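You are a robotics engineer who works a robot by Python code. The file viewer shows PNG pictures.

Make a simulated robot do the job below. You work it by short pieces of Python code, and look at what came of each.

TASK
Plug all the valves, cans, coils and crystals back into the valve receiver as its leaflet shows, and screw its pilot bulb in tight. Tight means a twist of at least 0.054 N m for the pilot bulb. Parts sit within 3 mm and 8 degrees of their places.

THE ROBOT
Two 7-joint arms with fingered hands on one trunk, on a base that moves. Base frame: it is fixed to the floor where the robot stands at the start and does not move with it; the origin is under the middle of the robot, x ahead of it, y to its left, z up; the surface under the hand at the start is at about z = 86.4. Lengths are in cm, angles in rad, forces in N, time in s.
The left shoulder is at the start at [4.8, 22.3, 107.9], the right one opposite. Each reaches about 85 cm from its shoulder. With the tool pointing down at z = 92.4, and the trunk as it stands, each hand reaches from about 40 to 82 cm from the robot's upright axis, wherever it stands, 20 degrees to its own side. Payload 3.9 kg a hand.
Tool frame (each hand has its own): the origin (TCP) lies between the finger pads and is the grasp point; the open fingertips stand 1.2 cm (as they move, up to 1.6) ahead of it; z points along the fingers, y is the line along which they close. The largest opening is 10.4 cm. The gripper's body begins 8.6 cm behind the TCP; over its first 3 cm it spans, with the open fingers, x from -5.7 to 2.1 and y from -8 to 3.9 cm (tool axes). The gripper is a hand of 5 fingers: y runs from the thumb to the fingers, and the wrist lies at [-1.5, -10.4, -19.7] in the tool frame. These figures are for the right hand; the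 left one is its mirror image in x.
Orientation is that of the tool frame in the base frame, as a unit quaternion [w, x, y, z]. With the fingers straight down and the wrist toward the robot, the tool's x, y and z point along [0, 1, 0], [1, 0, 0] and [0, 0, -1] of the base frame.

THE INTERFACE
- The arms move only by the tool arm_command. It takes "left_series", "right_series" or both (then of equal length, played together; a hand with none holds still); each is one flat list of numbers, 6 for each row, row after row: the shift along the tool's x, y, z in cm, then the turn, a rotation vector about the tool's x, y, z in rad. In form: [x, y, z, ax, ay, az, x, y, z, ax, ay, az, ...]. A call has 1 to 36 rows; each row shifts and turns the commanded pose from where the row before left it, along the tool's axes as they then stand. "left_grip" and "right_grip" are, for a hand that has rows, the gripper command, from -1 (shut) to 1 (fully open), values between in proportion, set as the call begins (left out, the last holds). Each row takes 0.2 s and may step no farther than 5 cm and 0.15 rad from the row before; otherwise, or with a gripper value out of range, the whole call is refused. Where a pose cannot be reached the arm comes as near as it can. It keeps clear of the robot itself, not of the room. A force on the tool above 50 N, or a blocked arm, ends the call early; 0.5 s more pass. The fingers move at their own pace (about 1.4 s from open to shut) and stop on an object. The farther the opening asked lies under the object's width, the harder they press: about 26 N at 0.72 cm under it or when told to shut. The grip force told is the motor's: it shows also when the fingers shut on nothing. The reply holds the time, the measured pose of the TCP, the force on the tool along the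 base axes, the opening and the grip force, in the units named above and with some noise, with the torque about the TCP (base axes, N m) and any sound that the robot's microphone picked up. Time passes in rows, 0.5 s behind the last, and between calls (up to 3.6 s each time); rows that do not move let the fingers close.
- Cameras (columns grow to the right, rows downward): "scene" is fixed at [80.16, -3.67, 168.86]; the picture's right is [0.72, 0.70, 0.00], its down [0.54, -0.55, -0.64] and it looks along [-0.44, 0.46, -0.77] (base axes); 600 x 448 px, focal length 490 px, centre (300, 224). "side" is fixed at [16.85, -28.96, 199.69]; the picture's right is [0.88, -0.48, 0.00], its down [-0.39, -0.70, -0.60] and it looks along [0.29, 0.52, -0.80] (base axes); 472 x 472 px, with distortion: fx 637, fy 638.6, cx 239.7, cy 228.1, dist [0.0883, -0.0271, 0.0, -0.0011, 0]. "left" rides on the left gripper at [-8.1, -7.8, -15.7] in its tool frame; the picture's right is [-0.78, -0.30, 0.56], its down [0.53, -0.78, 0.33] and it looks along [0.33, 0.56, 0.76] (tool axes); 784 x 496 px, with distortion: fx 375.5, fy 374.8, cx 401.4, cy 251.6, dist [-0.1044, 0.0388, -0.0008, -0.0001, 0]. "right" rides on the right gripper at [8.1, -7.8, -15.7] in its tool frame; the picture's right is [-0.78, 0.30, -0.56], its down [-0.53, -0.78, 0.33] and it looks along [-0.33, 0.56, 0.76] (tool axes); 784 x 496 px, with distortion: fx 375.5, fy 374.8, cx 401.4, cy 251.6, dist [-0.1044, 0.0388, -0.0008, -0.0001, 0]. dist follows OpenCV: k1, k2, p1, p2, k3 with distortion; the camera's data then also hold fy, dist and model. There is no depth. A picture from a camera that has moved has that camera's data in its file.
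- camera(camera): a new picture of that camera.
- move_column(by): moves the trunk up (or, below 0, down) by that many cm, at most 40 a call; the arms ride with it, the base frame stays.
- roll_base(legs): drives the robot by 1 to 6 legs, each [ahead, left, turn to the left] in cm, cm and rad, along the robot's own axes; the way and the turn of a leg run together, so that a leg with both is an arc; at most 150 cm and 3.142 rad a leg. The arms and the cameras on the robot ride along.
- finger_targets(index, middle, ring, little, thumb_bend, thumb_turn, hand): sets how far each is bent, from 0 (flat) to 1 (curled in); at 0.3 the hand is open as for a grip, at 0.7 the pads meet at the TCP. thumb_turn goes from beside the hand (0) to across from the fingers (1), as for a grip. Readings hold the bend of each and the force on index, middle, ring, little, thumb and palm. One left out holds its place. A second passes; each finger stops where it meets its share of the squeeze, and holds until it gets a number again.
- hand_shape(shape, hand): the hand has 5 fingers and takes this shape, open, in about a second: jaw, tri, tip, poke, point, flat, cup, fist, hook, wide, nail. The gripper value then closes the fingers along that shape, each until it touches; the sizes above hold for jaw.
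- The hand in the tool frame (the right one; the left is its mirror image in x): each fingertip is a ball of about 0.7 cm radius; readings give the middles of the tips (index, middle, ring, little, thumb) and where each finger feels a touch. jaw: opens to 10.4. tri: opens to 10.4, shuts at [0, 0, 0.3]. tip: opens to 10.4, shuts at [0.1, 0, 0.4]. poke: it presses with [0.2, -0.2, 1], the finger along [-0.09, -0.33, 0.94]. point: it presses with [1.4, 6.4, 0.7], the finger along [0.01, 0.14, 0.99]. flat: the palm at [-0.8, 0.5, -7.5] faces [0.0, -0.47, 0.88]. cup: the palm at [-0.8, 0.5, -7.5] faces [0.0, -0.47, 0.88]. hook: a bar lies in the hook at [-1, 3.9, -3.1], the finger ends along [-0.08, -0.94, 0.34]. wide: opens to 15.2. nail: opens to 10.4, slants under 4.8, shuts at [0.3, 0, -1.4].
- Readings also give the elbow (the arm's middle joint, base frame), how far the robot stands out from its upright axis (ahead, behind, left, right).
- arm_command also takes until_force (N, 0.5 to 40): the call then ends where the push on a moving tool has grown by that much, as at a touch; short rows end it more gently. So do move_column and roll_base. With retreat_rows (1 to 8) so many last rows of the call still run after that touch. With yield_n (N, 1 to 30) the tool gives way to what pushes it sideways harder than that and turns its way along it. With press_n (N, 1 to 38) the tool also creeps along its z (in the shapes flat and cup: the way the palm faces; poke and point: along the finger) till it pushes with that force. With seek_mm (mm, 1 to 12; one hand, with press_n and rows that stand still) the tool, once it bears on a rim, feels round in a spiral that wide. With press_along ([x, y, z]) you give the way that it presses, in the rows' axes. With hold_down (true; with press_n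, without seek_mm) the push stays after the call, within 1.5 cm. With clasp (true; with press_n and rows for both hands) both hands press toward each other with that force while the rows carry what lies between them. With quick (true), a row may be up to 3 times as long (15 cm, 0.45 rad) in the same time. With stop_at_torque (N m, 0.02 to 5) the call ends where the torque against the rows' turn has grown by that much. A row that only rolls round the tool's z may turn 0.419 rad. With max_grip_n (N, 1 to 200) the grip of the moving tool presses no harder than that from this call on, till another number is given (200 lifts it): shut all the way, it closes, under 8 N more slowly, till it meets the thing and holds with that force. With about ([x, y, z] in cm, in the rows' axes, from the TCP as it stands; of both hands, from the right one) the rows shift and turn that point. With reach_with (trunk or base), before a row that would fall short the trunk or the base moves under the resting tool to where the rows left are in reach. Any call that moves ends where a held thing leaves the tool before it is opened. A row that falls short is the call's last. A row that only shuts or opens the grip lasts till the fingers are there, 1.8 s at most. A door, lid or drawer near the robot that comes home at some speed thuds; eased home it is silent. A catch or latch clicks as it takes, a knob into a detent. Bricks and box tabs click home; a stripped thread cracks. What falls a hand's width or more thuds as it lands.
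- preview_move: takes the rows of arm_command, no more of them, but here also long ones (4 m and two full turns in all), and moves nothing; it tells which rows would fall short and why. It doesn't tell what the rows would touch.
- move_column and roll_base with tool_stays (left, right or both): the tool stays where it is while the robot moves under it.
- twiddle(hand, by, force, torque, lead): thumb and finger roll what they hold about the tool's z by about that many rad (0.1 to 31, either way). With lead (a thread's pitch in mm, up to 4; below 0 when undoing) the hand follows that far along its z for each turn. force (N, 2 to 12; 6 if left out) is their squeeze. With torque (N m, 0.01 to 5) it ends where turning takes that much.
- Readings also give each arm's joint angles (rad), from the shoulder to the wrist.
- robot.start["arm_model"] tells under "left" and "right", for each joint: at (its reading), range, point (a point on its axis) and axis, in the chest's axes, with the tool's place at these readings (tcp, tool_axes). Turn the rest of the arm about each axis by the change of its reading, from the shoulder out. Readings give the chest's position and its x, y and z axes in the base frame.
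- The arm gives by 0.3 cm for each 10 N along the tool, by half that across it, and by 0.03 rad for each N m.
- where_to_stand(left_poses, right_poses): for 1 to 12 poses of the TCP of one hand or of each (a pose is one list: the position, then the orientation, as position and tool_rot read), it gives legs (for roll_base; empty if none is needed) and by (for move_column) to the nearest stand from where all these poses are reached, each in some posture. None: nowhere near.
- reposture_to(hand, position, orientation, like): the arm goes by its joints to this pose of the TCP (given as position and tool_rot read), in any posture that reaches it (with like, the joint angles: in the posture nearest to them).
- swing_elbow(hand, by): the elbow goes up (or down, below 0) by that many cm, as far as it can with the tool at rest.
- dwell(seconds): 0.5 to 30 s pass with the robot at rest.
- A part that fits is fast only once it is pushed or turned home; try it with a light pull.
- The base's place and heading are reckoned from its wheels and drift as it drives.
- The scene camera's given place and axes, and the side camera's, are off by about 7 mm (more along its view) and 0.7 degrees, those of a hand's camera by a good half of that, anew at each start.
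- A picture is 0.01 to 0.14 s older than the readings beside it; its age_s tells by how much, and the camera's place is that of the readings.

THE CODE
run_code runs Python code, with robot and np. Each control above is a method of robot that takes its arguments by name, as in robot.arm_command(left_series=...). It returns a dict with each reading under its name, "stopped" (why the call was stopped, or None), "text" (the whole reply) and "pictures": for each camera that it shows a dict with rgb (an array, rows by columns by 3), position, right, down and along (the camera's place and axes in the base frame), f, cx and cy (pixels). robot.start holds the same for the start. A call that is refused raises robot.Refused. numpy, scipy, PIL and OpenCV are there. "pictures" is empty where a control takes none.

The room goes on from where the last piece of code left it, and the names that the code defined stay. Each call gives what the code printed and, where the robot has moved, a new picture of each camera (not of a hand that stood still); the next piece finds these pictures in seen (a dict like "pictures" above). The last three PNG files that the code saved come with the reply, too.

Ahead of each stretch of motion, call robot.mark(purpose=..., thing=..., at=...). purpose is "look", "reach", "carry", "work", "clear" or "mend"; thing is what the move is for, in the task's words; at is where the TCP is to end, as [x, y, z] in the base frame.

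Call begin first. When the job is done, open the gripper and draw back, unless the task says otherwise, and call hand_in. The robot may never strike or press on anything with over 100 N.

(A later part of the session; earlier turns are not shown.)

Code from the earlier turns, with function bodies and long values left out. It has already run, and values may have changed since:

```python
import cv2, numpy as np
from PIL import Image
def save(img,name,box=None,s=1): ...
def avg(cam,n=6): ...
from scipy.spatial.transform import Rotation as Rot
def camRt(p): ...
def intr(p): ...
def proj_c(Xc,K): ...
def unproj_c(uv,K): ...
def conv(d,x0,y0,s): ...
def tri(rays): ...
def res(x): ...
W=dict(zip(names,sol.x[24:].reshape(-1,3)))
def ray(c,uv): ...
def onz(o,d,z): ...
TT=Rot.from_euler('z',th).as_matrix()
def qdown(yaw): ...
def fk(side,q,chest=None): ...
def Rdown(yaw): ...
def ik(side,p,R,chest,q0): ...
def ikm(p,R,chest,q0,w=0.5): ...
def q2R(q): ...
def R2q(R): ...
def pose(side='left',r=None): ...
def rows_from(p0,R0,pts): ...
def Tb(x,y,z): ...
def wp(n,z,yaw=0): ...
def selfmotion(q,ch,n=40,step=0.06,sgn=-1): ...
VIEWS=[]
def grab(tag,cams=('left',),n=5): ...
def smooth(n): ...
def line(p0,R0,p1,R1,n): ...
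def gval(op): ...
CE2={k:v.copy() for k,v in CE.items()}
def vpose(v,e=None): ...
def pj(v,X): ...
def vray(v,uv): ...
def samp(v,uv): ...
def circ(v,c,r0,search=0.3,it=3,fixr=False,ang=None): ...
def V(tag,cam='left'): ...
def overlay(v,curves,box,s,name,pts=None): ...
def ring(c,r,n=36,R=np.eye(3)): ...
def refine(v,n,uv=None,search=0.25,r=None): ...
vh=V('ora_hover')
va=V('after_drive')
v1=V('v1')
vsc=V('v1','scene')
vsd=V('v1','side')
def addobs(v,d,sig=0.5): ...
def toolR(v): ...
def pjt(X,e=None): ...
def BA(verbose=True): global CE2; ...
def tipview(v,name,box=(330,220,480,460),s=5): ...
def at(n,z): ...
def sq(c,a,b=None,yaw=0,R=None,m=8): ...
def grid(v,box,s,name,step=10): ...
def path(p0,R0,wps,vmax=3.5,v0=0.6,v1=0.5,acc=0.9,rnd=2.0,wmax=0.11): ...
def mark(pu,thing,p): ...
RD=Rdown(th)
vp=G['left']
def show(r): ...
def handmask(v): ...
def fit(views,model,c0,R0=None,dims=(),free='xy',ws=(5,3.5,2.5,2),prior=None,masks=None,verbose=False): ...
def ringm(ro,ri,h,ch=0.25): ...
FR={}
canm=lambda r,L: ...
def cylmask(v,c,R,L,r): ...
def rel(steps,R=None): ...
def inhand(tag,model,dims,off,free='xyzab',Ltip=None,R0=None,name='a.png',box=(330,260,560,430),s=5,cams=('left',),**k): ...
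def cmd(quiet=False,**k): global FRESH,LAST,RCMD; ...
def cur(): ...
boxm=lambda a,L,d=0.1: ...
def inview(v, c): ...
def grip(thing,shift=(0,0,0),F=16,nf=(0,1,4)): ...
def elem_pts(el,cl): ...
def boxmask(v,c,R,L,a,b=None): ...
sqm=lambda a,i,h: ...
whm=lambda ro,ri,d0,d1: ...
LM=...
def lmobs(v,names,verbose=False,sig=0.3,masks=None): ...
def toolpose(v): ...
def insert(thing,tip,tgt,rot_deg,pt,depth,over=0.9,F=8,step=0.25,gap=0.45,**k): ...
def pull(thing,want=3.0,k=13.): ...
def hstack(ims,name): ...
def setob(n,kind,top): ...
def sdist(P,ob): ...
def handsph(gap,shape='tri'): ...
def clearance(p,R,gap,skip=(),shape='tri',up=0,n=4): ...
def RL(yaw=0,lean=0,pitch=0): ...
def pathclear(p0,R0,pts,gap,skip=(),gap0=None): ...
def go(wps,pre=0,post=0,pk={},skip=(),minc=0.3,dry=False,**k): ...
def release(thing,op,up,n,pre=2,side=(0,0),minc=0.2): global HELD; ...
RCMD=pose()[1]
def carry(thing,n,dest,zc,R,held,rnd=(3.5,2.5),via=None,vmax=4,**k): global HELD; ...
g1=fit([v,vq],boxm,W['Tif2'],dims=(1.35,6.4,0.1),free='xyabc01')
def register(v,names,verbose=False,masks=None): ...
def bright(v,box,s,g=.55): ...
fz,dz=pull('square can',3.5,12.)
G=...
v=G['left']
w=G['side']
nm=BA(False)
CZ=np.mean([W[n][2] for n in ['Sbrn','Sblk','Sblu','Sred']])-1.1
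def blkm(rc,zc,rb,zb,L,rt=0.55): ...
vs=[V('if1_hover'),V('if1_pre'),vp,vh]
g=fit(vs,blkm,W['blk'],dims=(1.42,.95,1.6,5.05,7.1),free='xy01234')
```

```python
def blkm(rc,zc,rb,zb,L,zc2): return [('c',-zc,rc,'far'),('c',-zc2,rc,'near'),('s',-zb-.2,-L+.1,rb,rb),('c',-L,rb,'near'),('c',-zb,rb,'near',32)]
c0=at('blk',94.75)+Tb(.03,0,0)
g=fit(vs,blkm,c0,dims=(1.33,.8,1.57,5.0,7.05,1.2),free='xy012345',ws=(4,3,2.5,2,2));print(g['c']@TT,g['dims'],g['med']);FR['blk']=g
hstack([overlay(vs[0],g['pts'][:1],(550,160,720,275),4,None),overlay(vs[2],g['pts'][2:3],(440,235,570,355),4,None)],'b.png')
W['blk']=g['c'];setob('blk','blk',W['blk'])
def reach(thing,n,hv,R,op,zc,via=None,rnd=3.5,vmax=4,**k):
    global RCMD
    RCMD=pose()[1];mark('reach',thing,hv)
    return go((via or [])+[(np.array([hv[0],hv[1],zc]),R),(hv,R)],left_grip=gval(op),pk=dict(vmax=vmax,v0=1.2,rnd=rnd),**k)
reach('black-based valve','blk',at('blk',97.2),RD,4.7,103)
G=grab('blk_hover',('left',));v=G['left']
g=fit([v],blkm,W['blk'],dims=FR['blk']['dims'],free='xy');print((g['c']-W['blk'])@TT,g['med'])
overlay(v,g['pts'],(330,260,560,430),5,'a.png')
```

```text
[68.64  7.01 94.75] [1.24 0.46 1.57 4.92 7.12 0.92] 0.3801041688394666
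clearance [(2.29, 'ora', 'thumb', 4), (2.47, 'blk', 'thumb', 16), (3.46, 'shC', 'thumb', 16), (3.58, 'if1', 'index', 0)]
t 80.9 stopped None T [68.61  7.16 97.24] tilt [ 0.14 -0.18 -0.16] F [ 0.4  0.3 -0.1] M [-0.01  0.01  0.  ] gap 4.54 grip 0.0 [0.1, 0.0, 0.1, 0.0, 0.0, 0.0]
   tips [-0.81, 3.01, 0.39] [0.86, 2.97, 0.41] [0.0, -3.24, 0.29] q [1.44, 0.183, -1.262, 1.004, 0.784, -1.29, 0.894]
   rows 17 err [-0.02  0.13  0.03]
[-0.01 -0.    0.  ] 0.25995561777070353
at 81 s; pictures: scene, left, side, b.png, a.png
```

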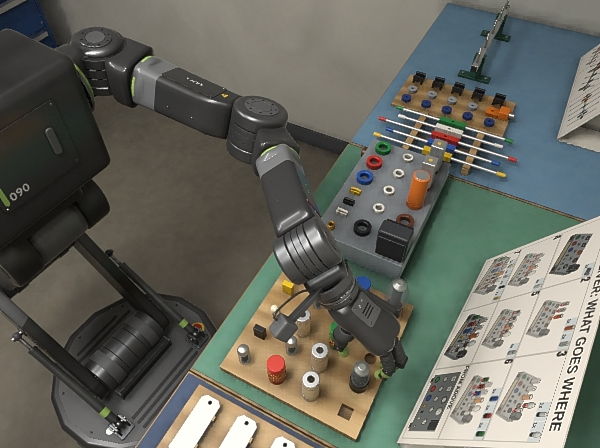

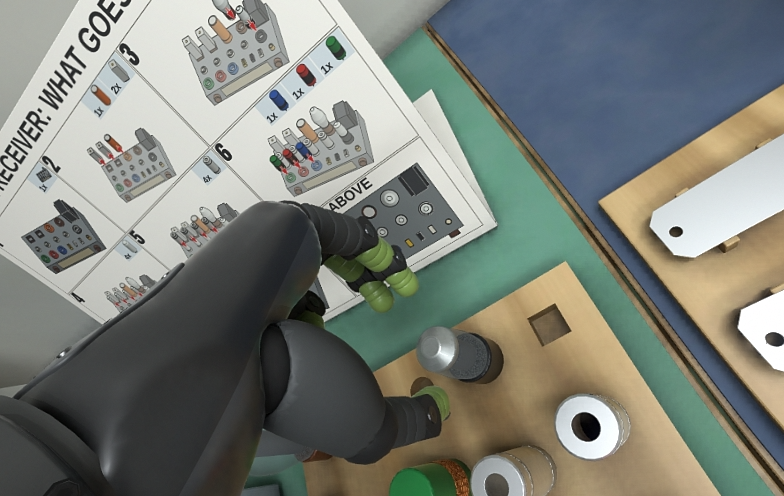

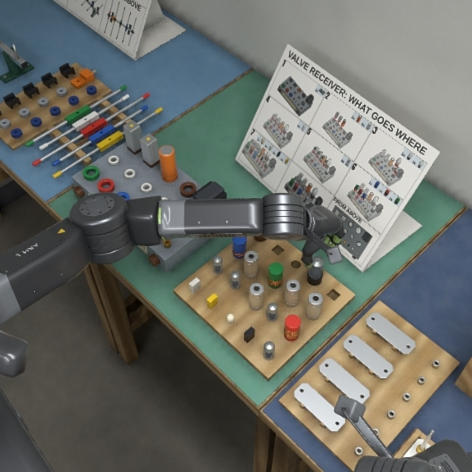

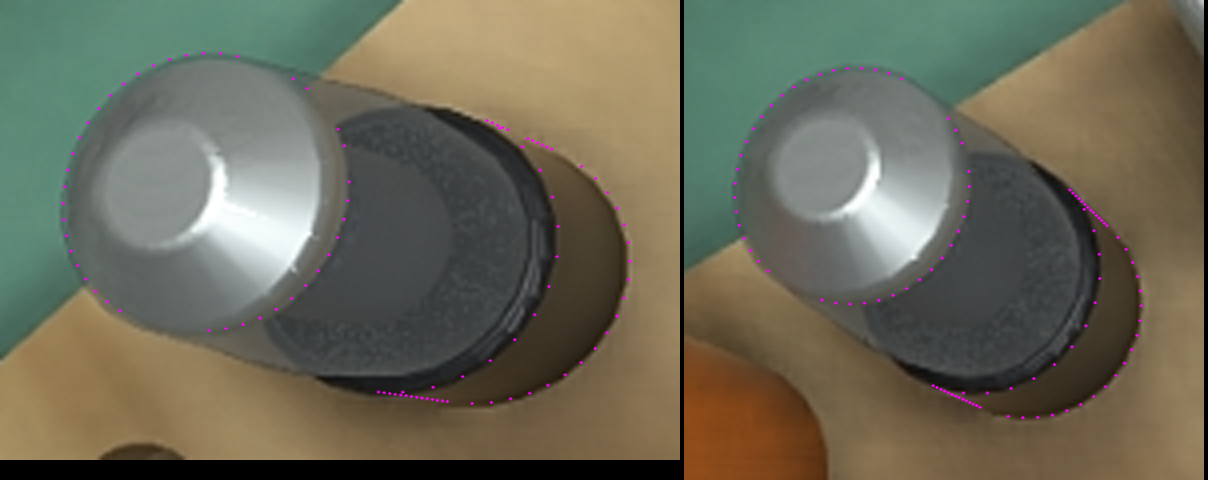

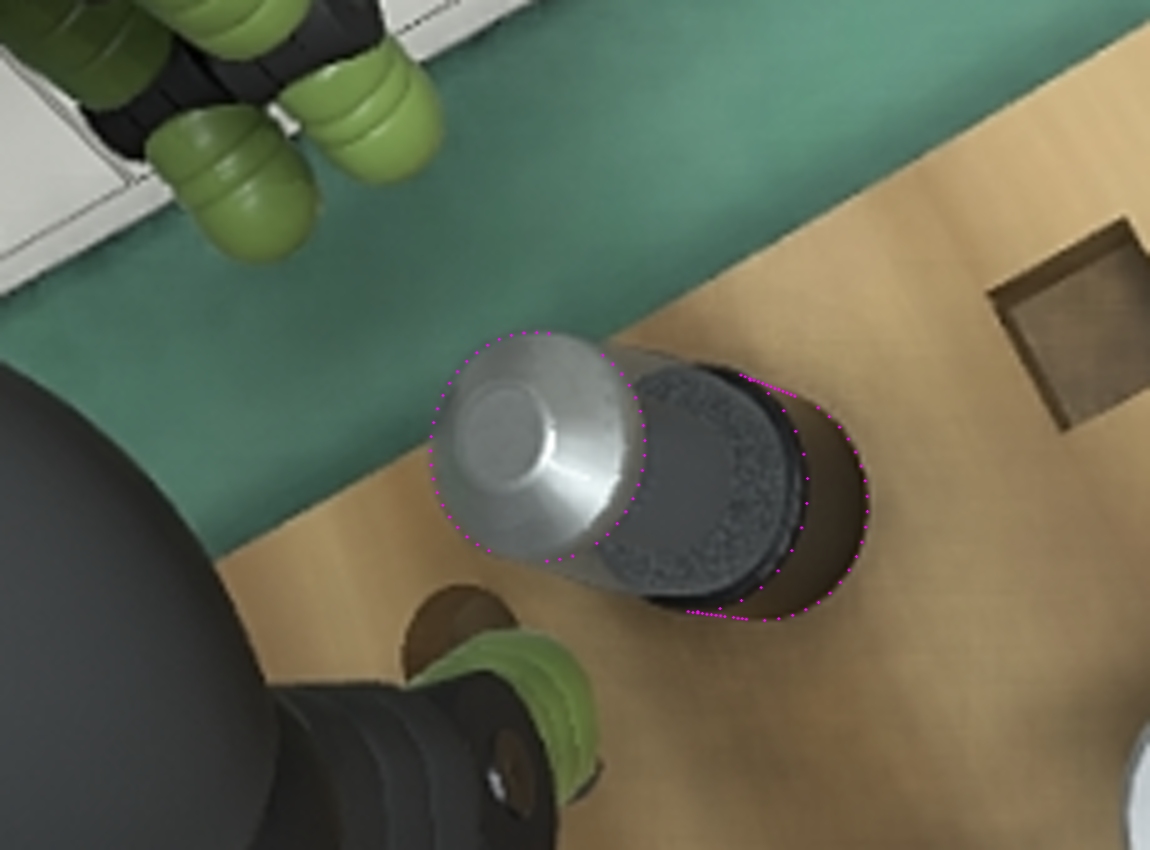

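```python
def descend(thing,n,v,c,z,off=(0,0),vmax=1.6):
    tg=np.array([c[0],c[1],z])+Tb(off[0],off[1],0);mark('reach',thing,tg)
    p0,_=cur();return go([(p0+inview(v,tg),RCMD)],pk=dict(vmax=vmax),skip=(n,))
def lookfit(tag,model,dims,c0,free='xy',name=None,box=(330,260,560,430),s=5,**k):
    v=grab(tag)['left'];g=fit([v],model,c0,dims=dims,free=free,**k);g['v']=v;g['rel']=(g['c']-toolpose(v)[1])@TT
    print(tag,'at',g['c']@TT,'rel tool',g['rel'],'rot',np.degrees(g['x'][3:6]),'med %.2f n %d'%(g['med'],g['n']))
    if name: overlay(v,g['pts'],box,s,name)
    return g
descend('black-based valve','blk',v,g['c'],92.85)
gp=lookfit('blk_pre',blkm,FR['blk']['dims'],W['blk'],name='b.png')
g0=fit([gp['v']],blkm,gp['c'],dims=FR['blk']['dims'],free='xyab');print('bias',np.degrees(g0['x'][3:6]),(g0['c']-gp['c'])@TT)
sh=np.array([gp['rel'][0],gp['rel'][1],0]);sh=sh if np.linalg.norm(sh)>0.12 else sh*0
if np.linalg.norm(sh)<0.5 and grip('black-based valve',sh,F=14):
    carry('black-based valve','blk',at('Sblk',100.2),104.5,RD,(1.6,-6.3,1.9),via=[(Tb(59,25,104.5),RD)])
    f=inhand('blk_ins',blkm,FR['blk']['dims'],(0,0.1,gp['rel'][2]),free='xyab',Ltip=8.2,cams=('left','scene','side'))
```

```text
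clearance [(1.03, 'shC', 'thumb', 3), (1.48, 'blk', 'ring', 3), (3.28, 'shD', 'thumb', 3), (3.6, 'grn', 'thumb', 3)]
t 82.1 stopped None T [68.63  6.97 92.77] tilt [ 0.14 -0.18 -0.16] F [-1.07 -0.11 -0.3 ] M [-0.   -0.01  0.04] gap 4.54 grip 0.1 [0.1, 0.0, 0.0, 0.0, 0.1, 0.0]
   tips [-0.81, 3.01, 0.39] [0.86, 2.97, 0.41] [0.0, -3.24, 0.29] q [1.368, 0.176, -1.278, 0.988, 0.733, -1.225, 0.92]
   rows 4 err [-0.05 -0.02 -0.09]
blk_pre at [68.66  7.09 94.75] rel tool [0.16 0.04 1.98] rot [0. 0. 0.] med 0.24 n 108
bias [-0.16  0.06  0.  ] [0.   0.01 0.  ]
t 83.6 stopped None T [68.78  6.94 92.75] tilt [ 0.14 -0.18 -0.16] F [-0.44 -0.81  0.5 ] M [0.01 0.01 0.01] gap 2.25 grip 9.3 [1.4, 3.6, 0.1, 0.1, 4.5, 0.1]
   tips [-0.92, 1.42, 0.43] [0.94, 1.71, 0.4] [0.03, -2.1, 0.28] q [1.37, 0.171, -1.276, 0.977, 0.735, -1.222, 0.913]
    {'left_mean force': [0.07, -0.04, 0.17], 'left_touch': [[-0.48, 1.03, 0.37], [0.72, 1.14, 0.38], None, None, [0.26, -1.71, 0.33]]}
clearance [(1.88, 'shC', 'thumb', 0), (2.23, 'chassis', 'held', 16), (2.23, 'trafo', 'held', 12), (3.11, 'trafo', 'index', 16)]
t 88.3 stopped None T [ 56.78  35.16 100.16] tilt [ 0.14 -0.18 -0.16] F [-0.4 -0.3 -0.5] M [-0.    0.02  0.  ] gap 2.0 grip 13.7 [3.6, 8.7, 0.0, 0.0, 11.8, 0.0]
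   tips [-0.92, 1.42, 0.43] [0.95, 1.6, 0.36] [-0.07, -2.03, 0.27] q [1.278, 1.077, -1.087, 1.794, 1.019, -1.312, 0.761]
    {'left_touch': [[-0.54, 1.0, 0.4], [0.75, 1.2, 0.42], None, None, [0.14, -1.45, 0.29]]}
   rows 17 err [-0.12  0.19 -0.03]
blk_ins top [ 56.72  35.68 102.15] rel tool [-0.01  0.41  1.98] tilt [-3.75  1.2   0.  ] med 0.38 n 91 tip [56.55 35.15 93.97]
at 88 s; pictures: scene, left, side, b.png, a.png
```

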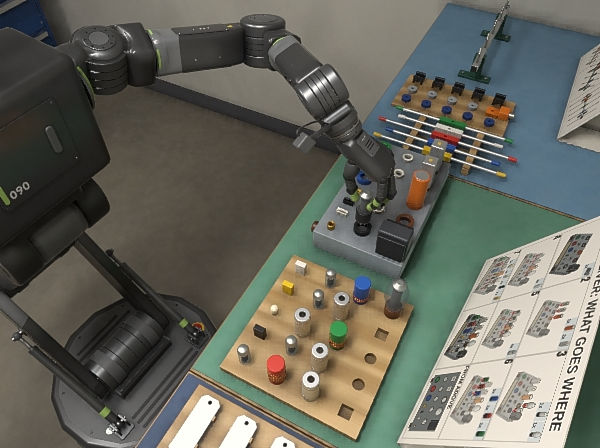

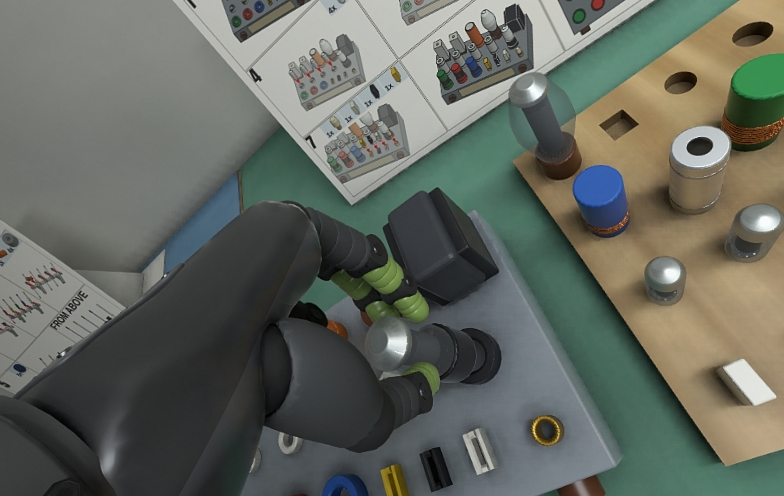

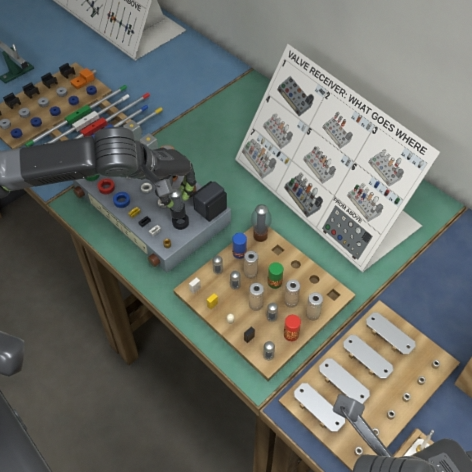

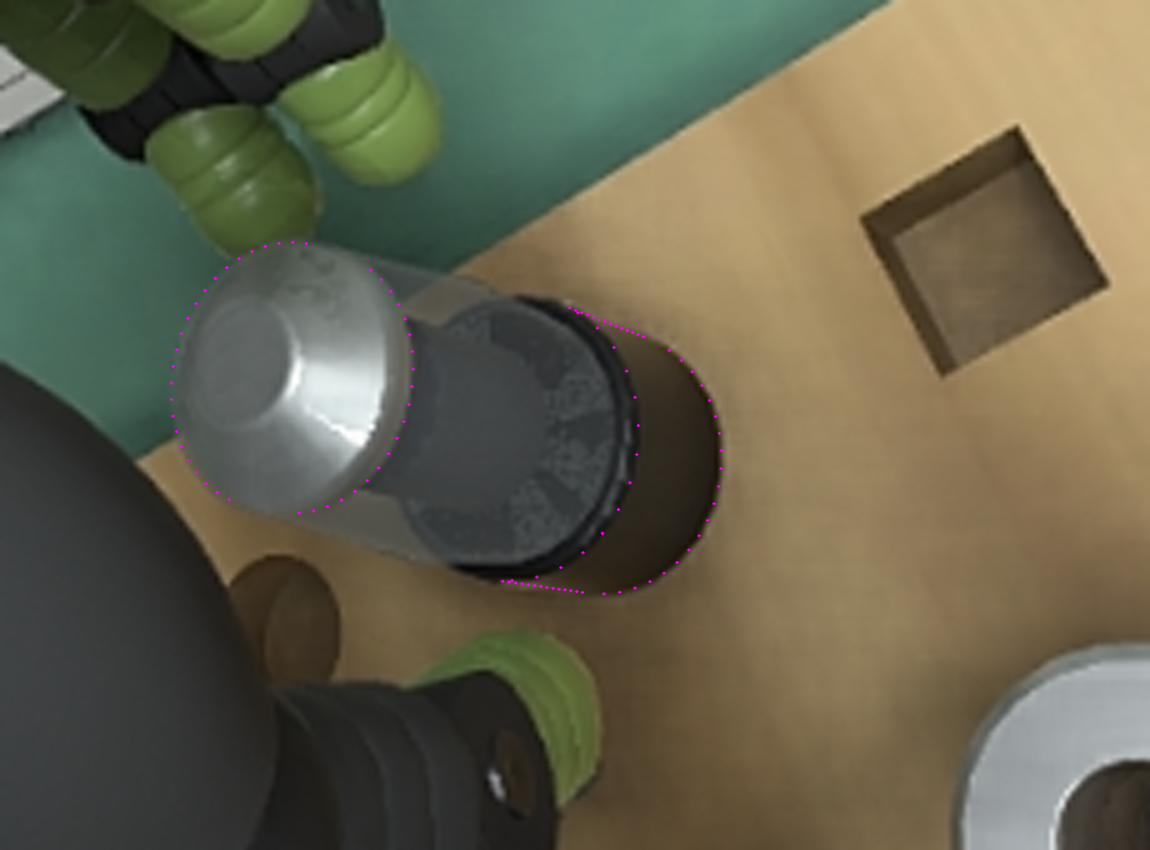

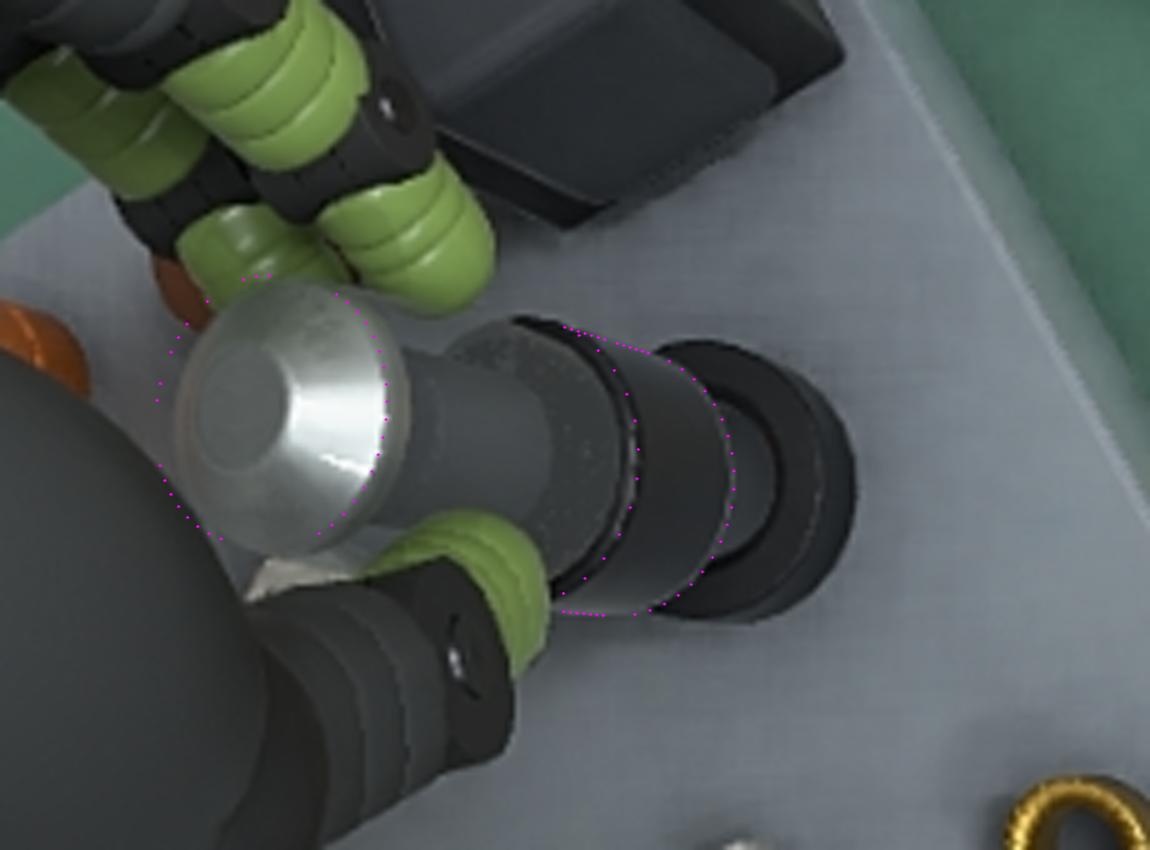

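```python
def edgescore(v,model,g):
    R,t=vpose(v);cl=g['R'].T@(t-g['c']);o=[elem_pts(e,cl) for e in model(*g['dims'])]
    P,Tn,ok=[np.concatenate([q[k] for q in o]) for k in range(3)];P=P@g['R'].T+g['c'];Tn=Tn@g['R'].T
    uv=pj(v,P);tn=pj(v,P+.01*Tn)-uv;tn/=np.linalg.norm(tn,axis=1)[:,None]+1e-12;nn=np.stack([-tn[:,1],tn[:,0]],1)
    ok&=handmask(v)[np.clip(uv[:,1].astype(int),0,495),np.clip(uv[:,0].astype(int),0,783)]==0
    gr=np.linalg.norm(np.sqrt(samp(v,uv+.8*nn)+8)-np.sqrt(samp(v,uv-.8*nn)+8),axis=1)*10
    return np.minimum(gr,10)[ok].mean()
def mfit(v,model,c0,dims,free,R0=None,d=0.2,**k):
    out=[]
    for o in [(0,0),(-d,0),(d,0),(0,d),(0,-d),(-d,d),(-d,-d),(d,d),(d,-d)]:
        g=fit([v],model,c0+Tb(*o,0),R0=R0,dims=dims,free=free,ws=(3.5,2.5,2),**k);g['score']=edgescore(v,model,g);out.append(g)
    out.sort(key=lambda g:-g['score']);return out[0],[round(g['score'],2) for g in out]
def held(v,model,dims,off,Ltip,free='xyab',name='a.png',box=(330,260,560,430),s=5,extra=[],**k):
    Rt,pt=toolpose(v);f,sc=mfit(v,model,pt+Tb(*off),dims,free,**k);f['pt']=pt;f['v']=v
    f['tilt']=np.degrees(Rot.from_matrix(TT.T@f['R']).as_rotvec());f['tip']=f['c']-Ltip*f['R'][:,2]
    print('held: top',f['c']@TT,'rel',(f['c']-pt)@TT,'tilt',f['tilt'],'tip',f['tip']@TT,'med %.2f n %d'%(f['med'],f['n']),sc[:5])
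    if name: overlay(v,f['pts']+extra,box,s,name)
    return f
v=f['v']
LM['Sbulb']=(lambda:[('c',-.05,.83,'far'),('c',-1.0,.83,'near')],())
for n in ['shA','blu']: LM[n]=((lambda r:(lambda:[('c',0,r,'all')]))(dict(shA=.6,blu=1.48)[n]),())
register(v,['Sbulb','shA','blu'],True)
f=held(v,blkm,FR['blk']['dims'],(-.2,.15,gp['rel'][2]),8.2)
fs=fit([v],ringm,W['Sblk'],dims=(1.81,1.03,1.1),free='xy',masks=[cylmask(v,f['c'],f['R'],7.1,1.57)]);print('socket',fs['c']@TT,W['Sblk']@TT,fs['med'],fs['n'])
overlay(v,f['pts']+fs['pts'],(350,290,520,400),7,'a.png')
```

```text
blk_ins Sbulb [-0.13 -0.    0.  ] 0.58 46
blk_ins shA [-0.02  0.07  0.  ] 0.24 50
blk_ins blu [0.   0.11 0.  ] 0.22 50
registered on ['shA', 'blu'] [ 0.02  0.02 -0.01] [ 0.08 -0.05  0.04] rms 0.62
held: top [ 56.57  35.39 102.09] rel [-0.21  0.21  1.98] tilt [-1.88 -0.56  0.  ] tip [56.65 35.12 93.9 ] med 0.34 n 101 [np.float32(9.27), np.float32(9.27), np.float32(9.23), np.float32(8.71), np.float32(8.1)]
socket [56.86 34.99 92.78] [56.88 35.03 92.78] 0.11297402329822498 43
at 88 s; pictures: a.png
```

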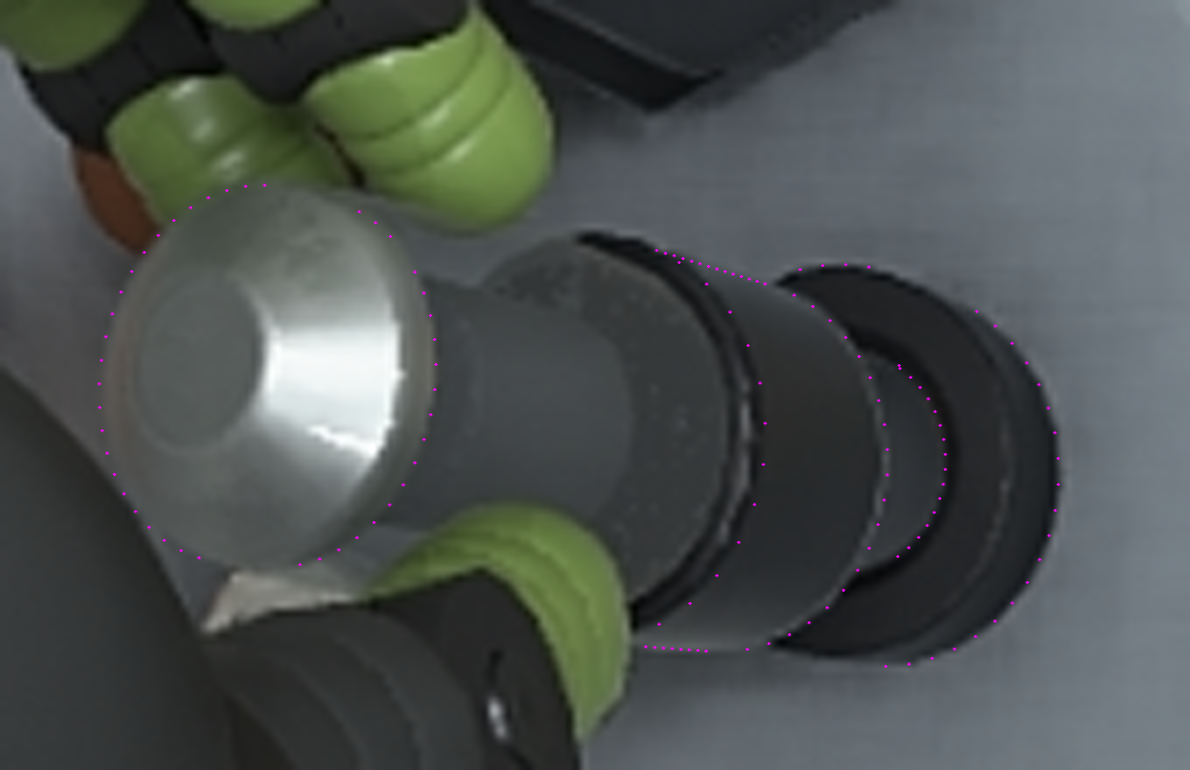

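```python
def snapped(r): return 'snap' in str(r.get('heard','')) or 'click' in str(r.get('heard',''))
tip=f['c']-8.4*f['R'][:,2]
r=insert('black-based valve',tip,fs['c']+Tb(0,-.06,0),(1.7,0.5,0),f['pt'],1.1,F=9)
v=grab('blk_in')['left'];f2=held(v,blkm,FR['blk']['dims'],(-.2,.2,2.0),8.4,free='xyzab',prior={'z':.1})
if snapped(r): fz,dz=pull('black-based valve',3.0,14.)
```

```text
shift [ 0.27 -0.37 -0.92] seat TCP z about 98.10
t 91.1 stopped stopped in row 12 (left hand): the force on the tool changed by as much as was asked; the commanded pose now lies on the row's line, as far along as the tool got T [57.14 34.65 98.41] tilt [ 1.88 -0.02 -0.25] F [-0.95 -0.77  2.1 ] M [-0.    0.03 -0.03] gap 2.16 grip 14.2 [3.8, 9.3, 0.1, 0.0, 13.0, 0.0]
   tips [-0.92, 1.28, 0.27] [0.94, 1.6, 0.25] [0.02, -2.05, 0.22] q [1.253, 1.047, -1.107, 1.784, 0.967, -1.309, 0.773]
    ["stopped in row 12 (left hand): the force on the tool changed by as much as was asked; the commanded pose now lies on the row's line, as far along as the tool got"]
    {'left_touch': [[-0.52, 0.99, 0.34], [0.8, 1.21, 0.44], None, None, [0.08, -1.51, 0.3]], 'stopped in row 12 (left hand)': "the force on the tool changed by as much as was asked; the commanded pose now lies on the row's line, as far along as the tool got"}
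held: top [ 56.97  34.79 100.39] rel [-0.15  0.13  2.  ] tilt [ 1.11  1.08 -0.  ] tip [56.81 34.96 91.99] med 0.17 n 98 [np.float32(9.1), np.float32(9.1), np.float32(9.1), np.float32(8.82), np.float32(8.66)]
at 91 s; pictures: scene, left, side, a.png
```

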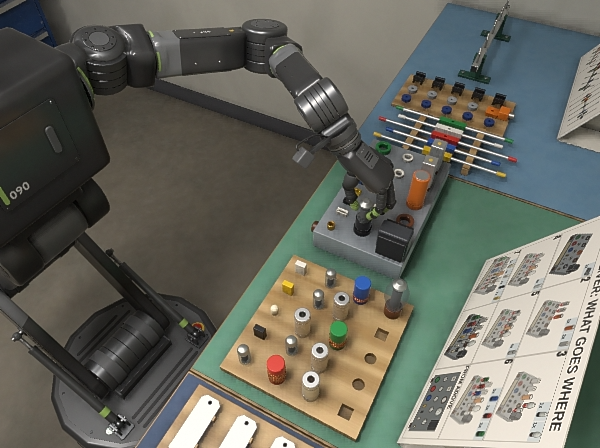

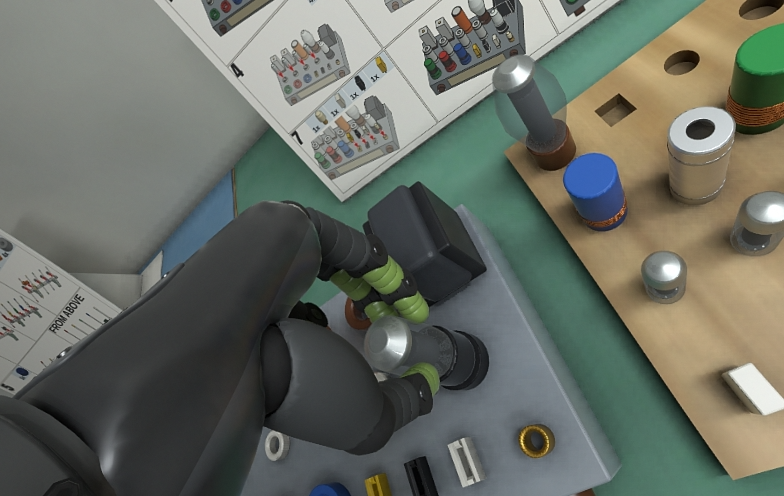

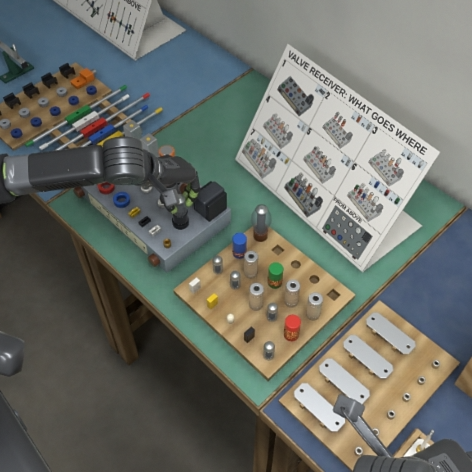

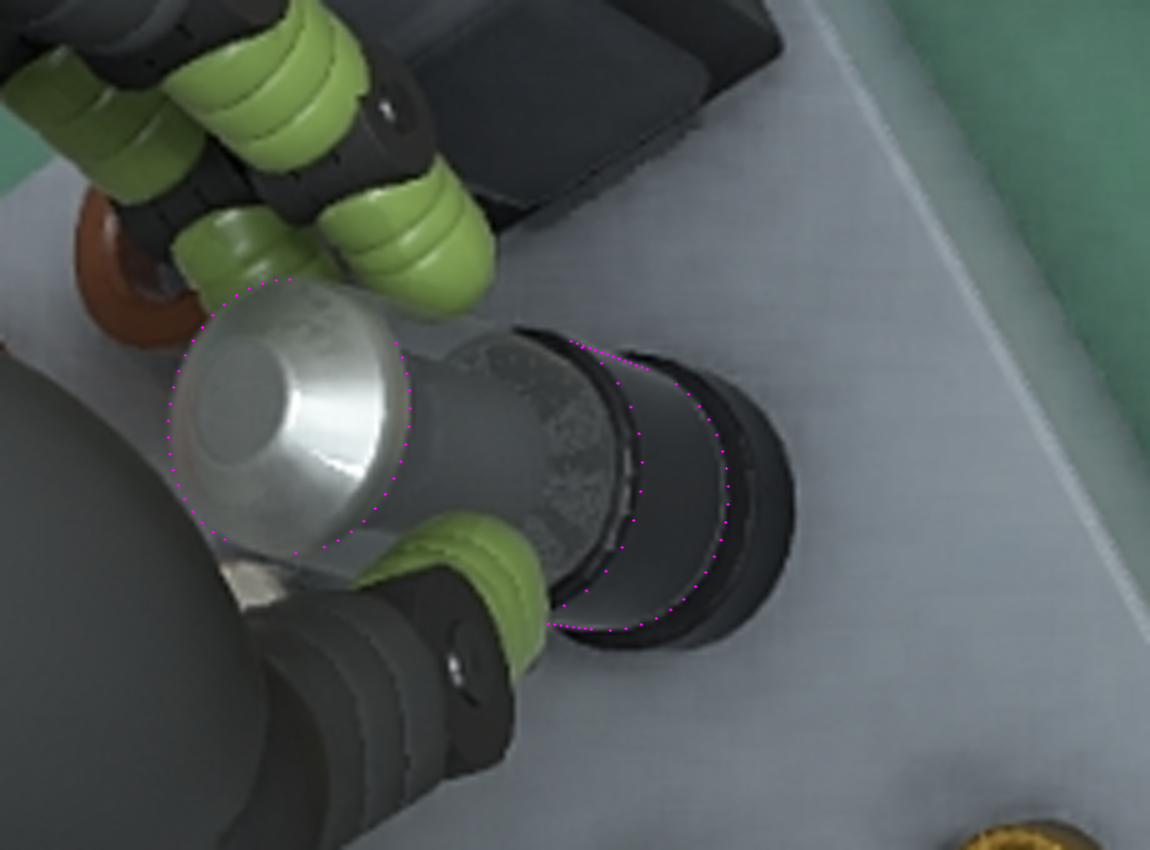

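```python
mark('work','black-based valve',cur()[0]+Tb(0,0,-.3))
r=cmd(left_series=rel([(-.05,.05,-.2),(-.03,.05,-.2)]+[(0,0,-.2)]*5),until_force=12)
v=grab('blk_in2')['left'];f2=held(v,blkm,FR['blk']['dims'],(-.2,.2,2.0),8.4,free='xyzab',prior={'z':.1})
if snapped(r): fz,dz=pull('black-based valve',3.0,14.)
```

```text
t 92.9 stopped stopped in row 7 (left hand): the force on the tool changed by as much as was asked; the commanded pose now lies on the row's line, as far along as the tool got T [57.18 34.78 97.89] tilt [ 1.9   0.14 -0.16] F [-0.48 -0.59 -2.7 ] M [-0.05  0.01 -0.03] gap 2.09 grip 14.6 [3.0, 9.0, 0.1, 0.0, 11.7, 0.0]
   tips [-0.75, 1.25, 0.44] [0.92, 1.59, 0.38] [0.05, -2.05, 0.21] q [1.243, 1.051, -1.103, 1.785, 0.962, -1.302, 0.773]
    ['heard: snap', "stopped in row 7 (left hand): the force on the tool changed by as much as was asked; the commanded pose now lies on the row's line, as far along as the tool got"]
    {'left_touch': [[-0.57, 0.99, 0.41], [0.85, 1.24, 0.38], None, None, [0.16, -1.51, 0.39]], 'heard': 'snap', 'stopped in row 7 (left hand)': "the force on the tool changed by as much as was asked; the commanded pose now lies on the row's line, as far along as the tool got"}
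held: top [57.11 35.05 99.94] rel [-0.16  0.25  1.97] tilt [-0.77  0.91  0.  ] tip [56.97 34.94 91.54] med 0.29 n 100 [np.float32(9.18), np.float32(9.16), np.float32(8.36), np.float32(8.23), np.float32(8.18)]
t 94.0 stopped None T [57.15 34.82 97.91] tilt [ 1.9   0.14 -0.16] F [ 1.74 -0.82 -2.2 ] M [-0.04  0.02 -0.02] gap 2.02 grip 13.6 [4.0, 10.1, 0.0, 0.0, 11.6, 0.0]
   tips [-0.81, 1.36, 0.46] [0.87, 1.68, 0.41] [0.03, -2.04, 0.25] q [1.243, 1.052, -1.103, 1.785, 0.963, -1.302, 0.773]
    {'left_mean force': [0.74, 0.13, -2.59], 'left_touch': [[-0.51, 1.02, 0.35], [0.7, 1.14, 0.47], None, None, [0.24, -1.48, 0.25]]}
   pull: asked 0.02 cm, rose 0.02 cm, Fz -2.6
at 94 s; pictures: scene, left, side, a.png
```

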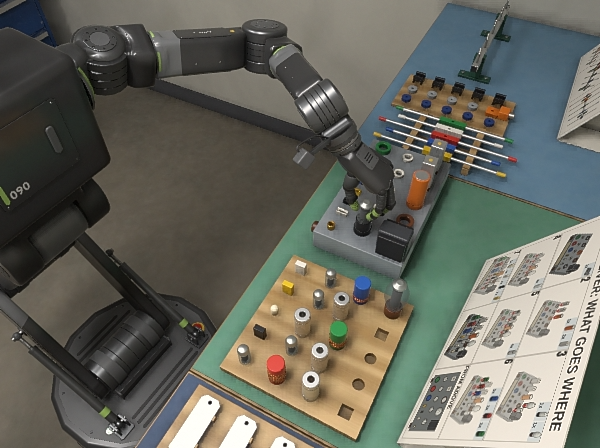

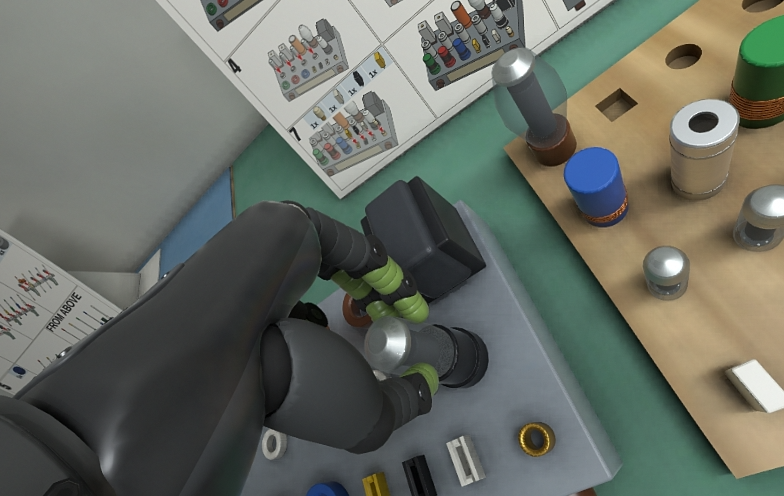

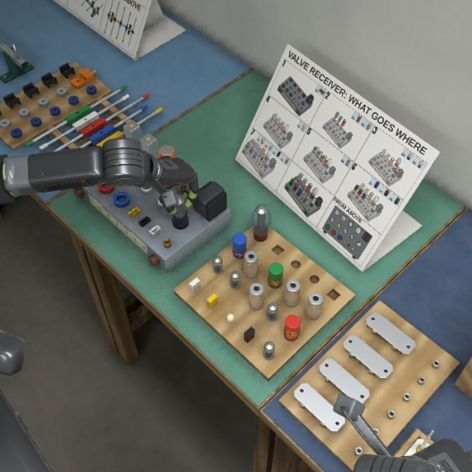

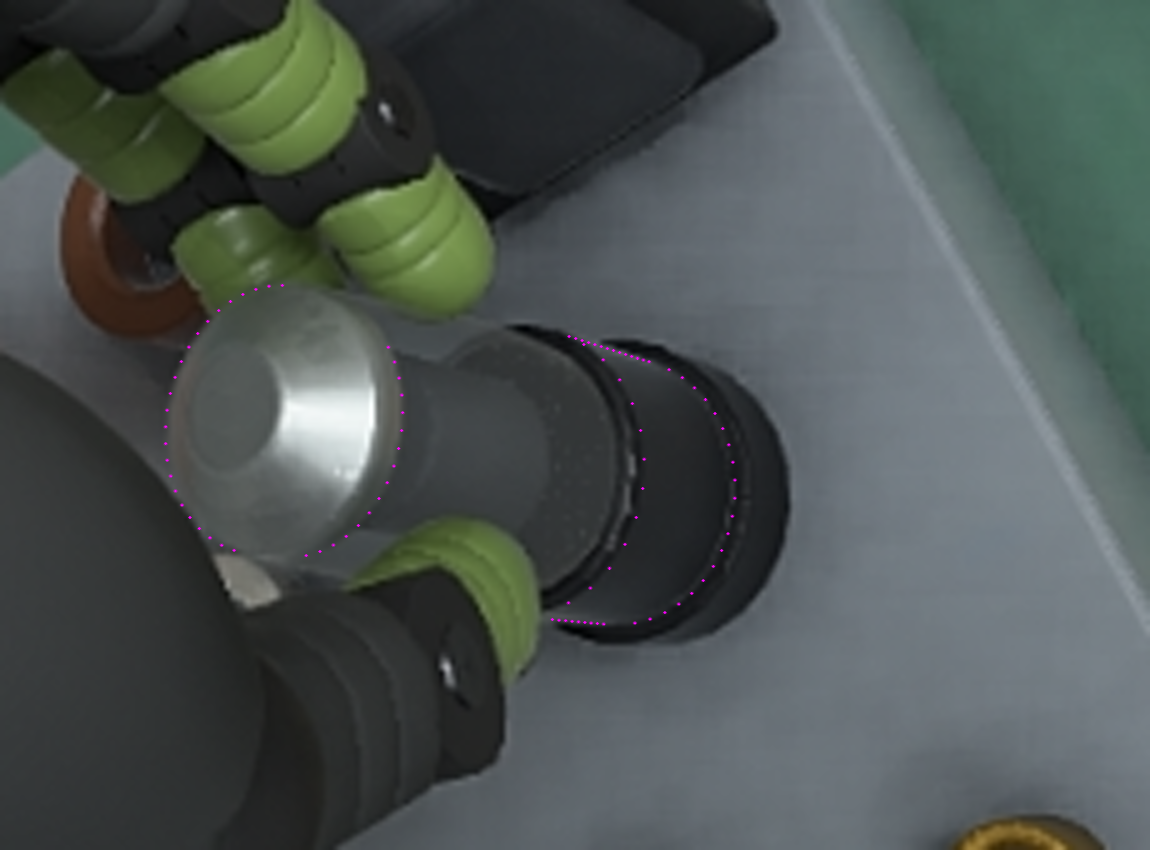

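```python
setob('blk','blk',Tb(56.88,35.0,99.95))
release('black-based valve',4.8,5.0,'blk');G=grab('blk_done',('left','scene','side'));v=G['left']
for u in (v,V('blk_in2')): register(u,['shA','blu'])
def bigm(rc,zc,rb,zb,L,zc2): return [('c',-zc,rc,'far'),('c',-zc2,rc,'near'),('s',-zb-.2,-L+.1,rb,rb),('c',-L,rb,'near'),('c',-zb,rb,'near',32)]
vs=[v,V('blk_ins'),V('blk_in2'),v1,va]
g=fit(vs,bigm,at('big',97.4)+Tb(-.08,-.03,0),dims=(1.2,.45,1.57,7.55,9.8,.9),free='xy012345',ws=(4,3,2.5,2,2));print(g['c']@TT,g['dims'],g['med']);FR['big']=g
def around(v,c,w,h):
    u=pj(v,c);x0=int(np.clip(u[0]-w/2,0,v['rgb'].shape[1]-w));y0=int(np.clip(u[1]-h/2,0,v['rgb'].shape[0]-h));return (x0,y0,x0+w,y0+h)
prof=[(-1.3,1.35),(-2.3,1.85),(-3.3,2.1),(-4.3,2.17),(-5.3,2.0),(-6.3,1.7)]
hstack([overlay(u,[g['pts'][i]]+[ring(g['c']+[0,0,z],r_,24) for z,r_ in prof],around(u,g['c']-[0,0,4.5],100,140),5.5,None) for i,u in enumerate(vs[:3])],'a.png')
u=V('if1_hover');Image.fromarray(bright(u,(350,320,510,430),8,.7)).save('b.png')
```

```text
clearance [(0.52, 'trafo', 'index', 0), (1.49, 'blk', 'ring', 0), (5.38, 'chassis', 'index', 0), (6.45, 'ora', 'little', 0)]
t 96.7 stopped None T [ 57.19  34.65 103.13] tilt [ 1.9   0.14 -0.16] F [-0.1   0.03  0.4 ] M [0.01 0.01 0.  ] gap 4.76 grip 0.1 [0.0, 0.1, 0.0, 0.1, 0.1, 0.1]
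   tips [-0.91, 3.11, 0.4] [0.84, 3.13, 0.36] [-0.03, -3.21, 0.27] q [1.332, 1.035, -1.054, 1.777, 1.03, -1.415, 0.731]
   rows 6 err [-0.09 -0.15  0.17]
registered on ['shA', 'blu'] [-0.04 -0.02 -0.02] [-0.    0.02  0.08] rms 0.65
registered on ['shA', 'blu'] [-0.05  0.03  0.  ] [0.1  0.08 0.03] rms 0.48
[68.69 22.56 97.4 ] [1.27 0.47 1.54 7.59 9.91 0.8 ] 0.261314997097631
at 97 s; pictures: scene, left, side, a.png, b.png
```

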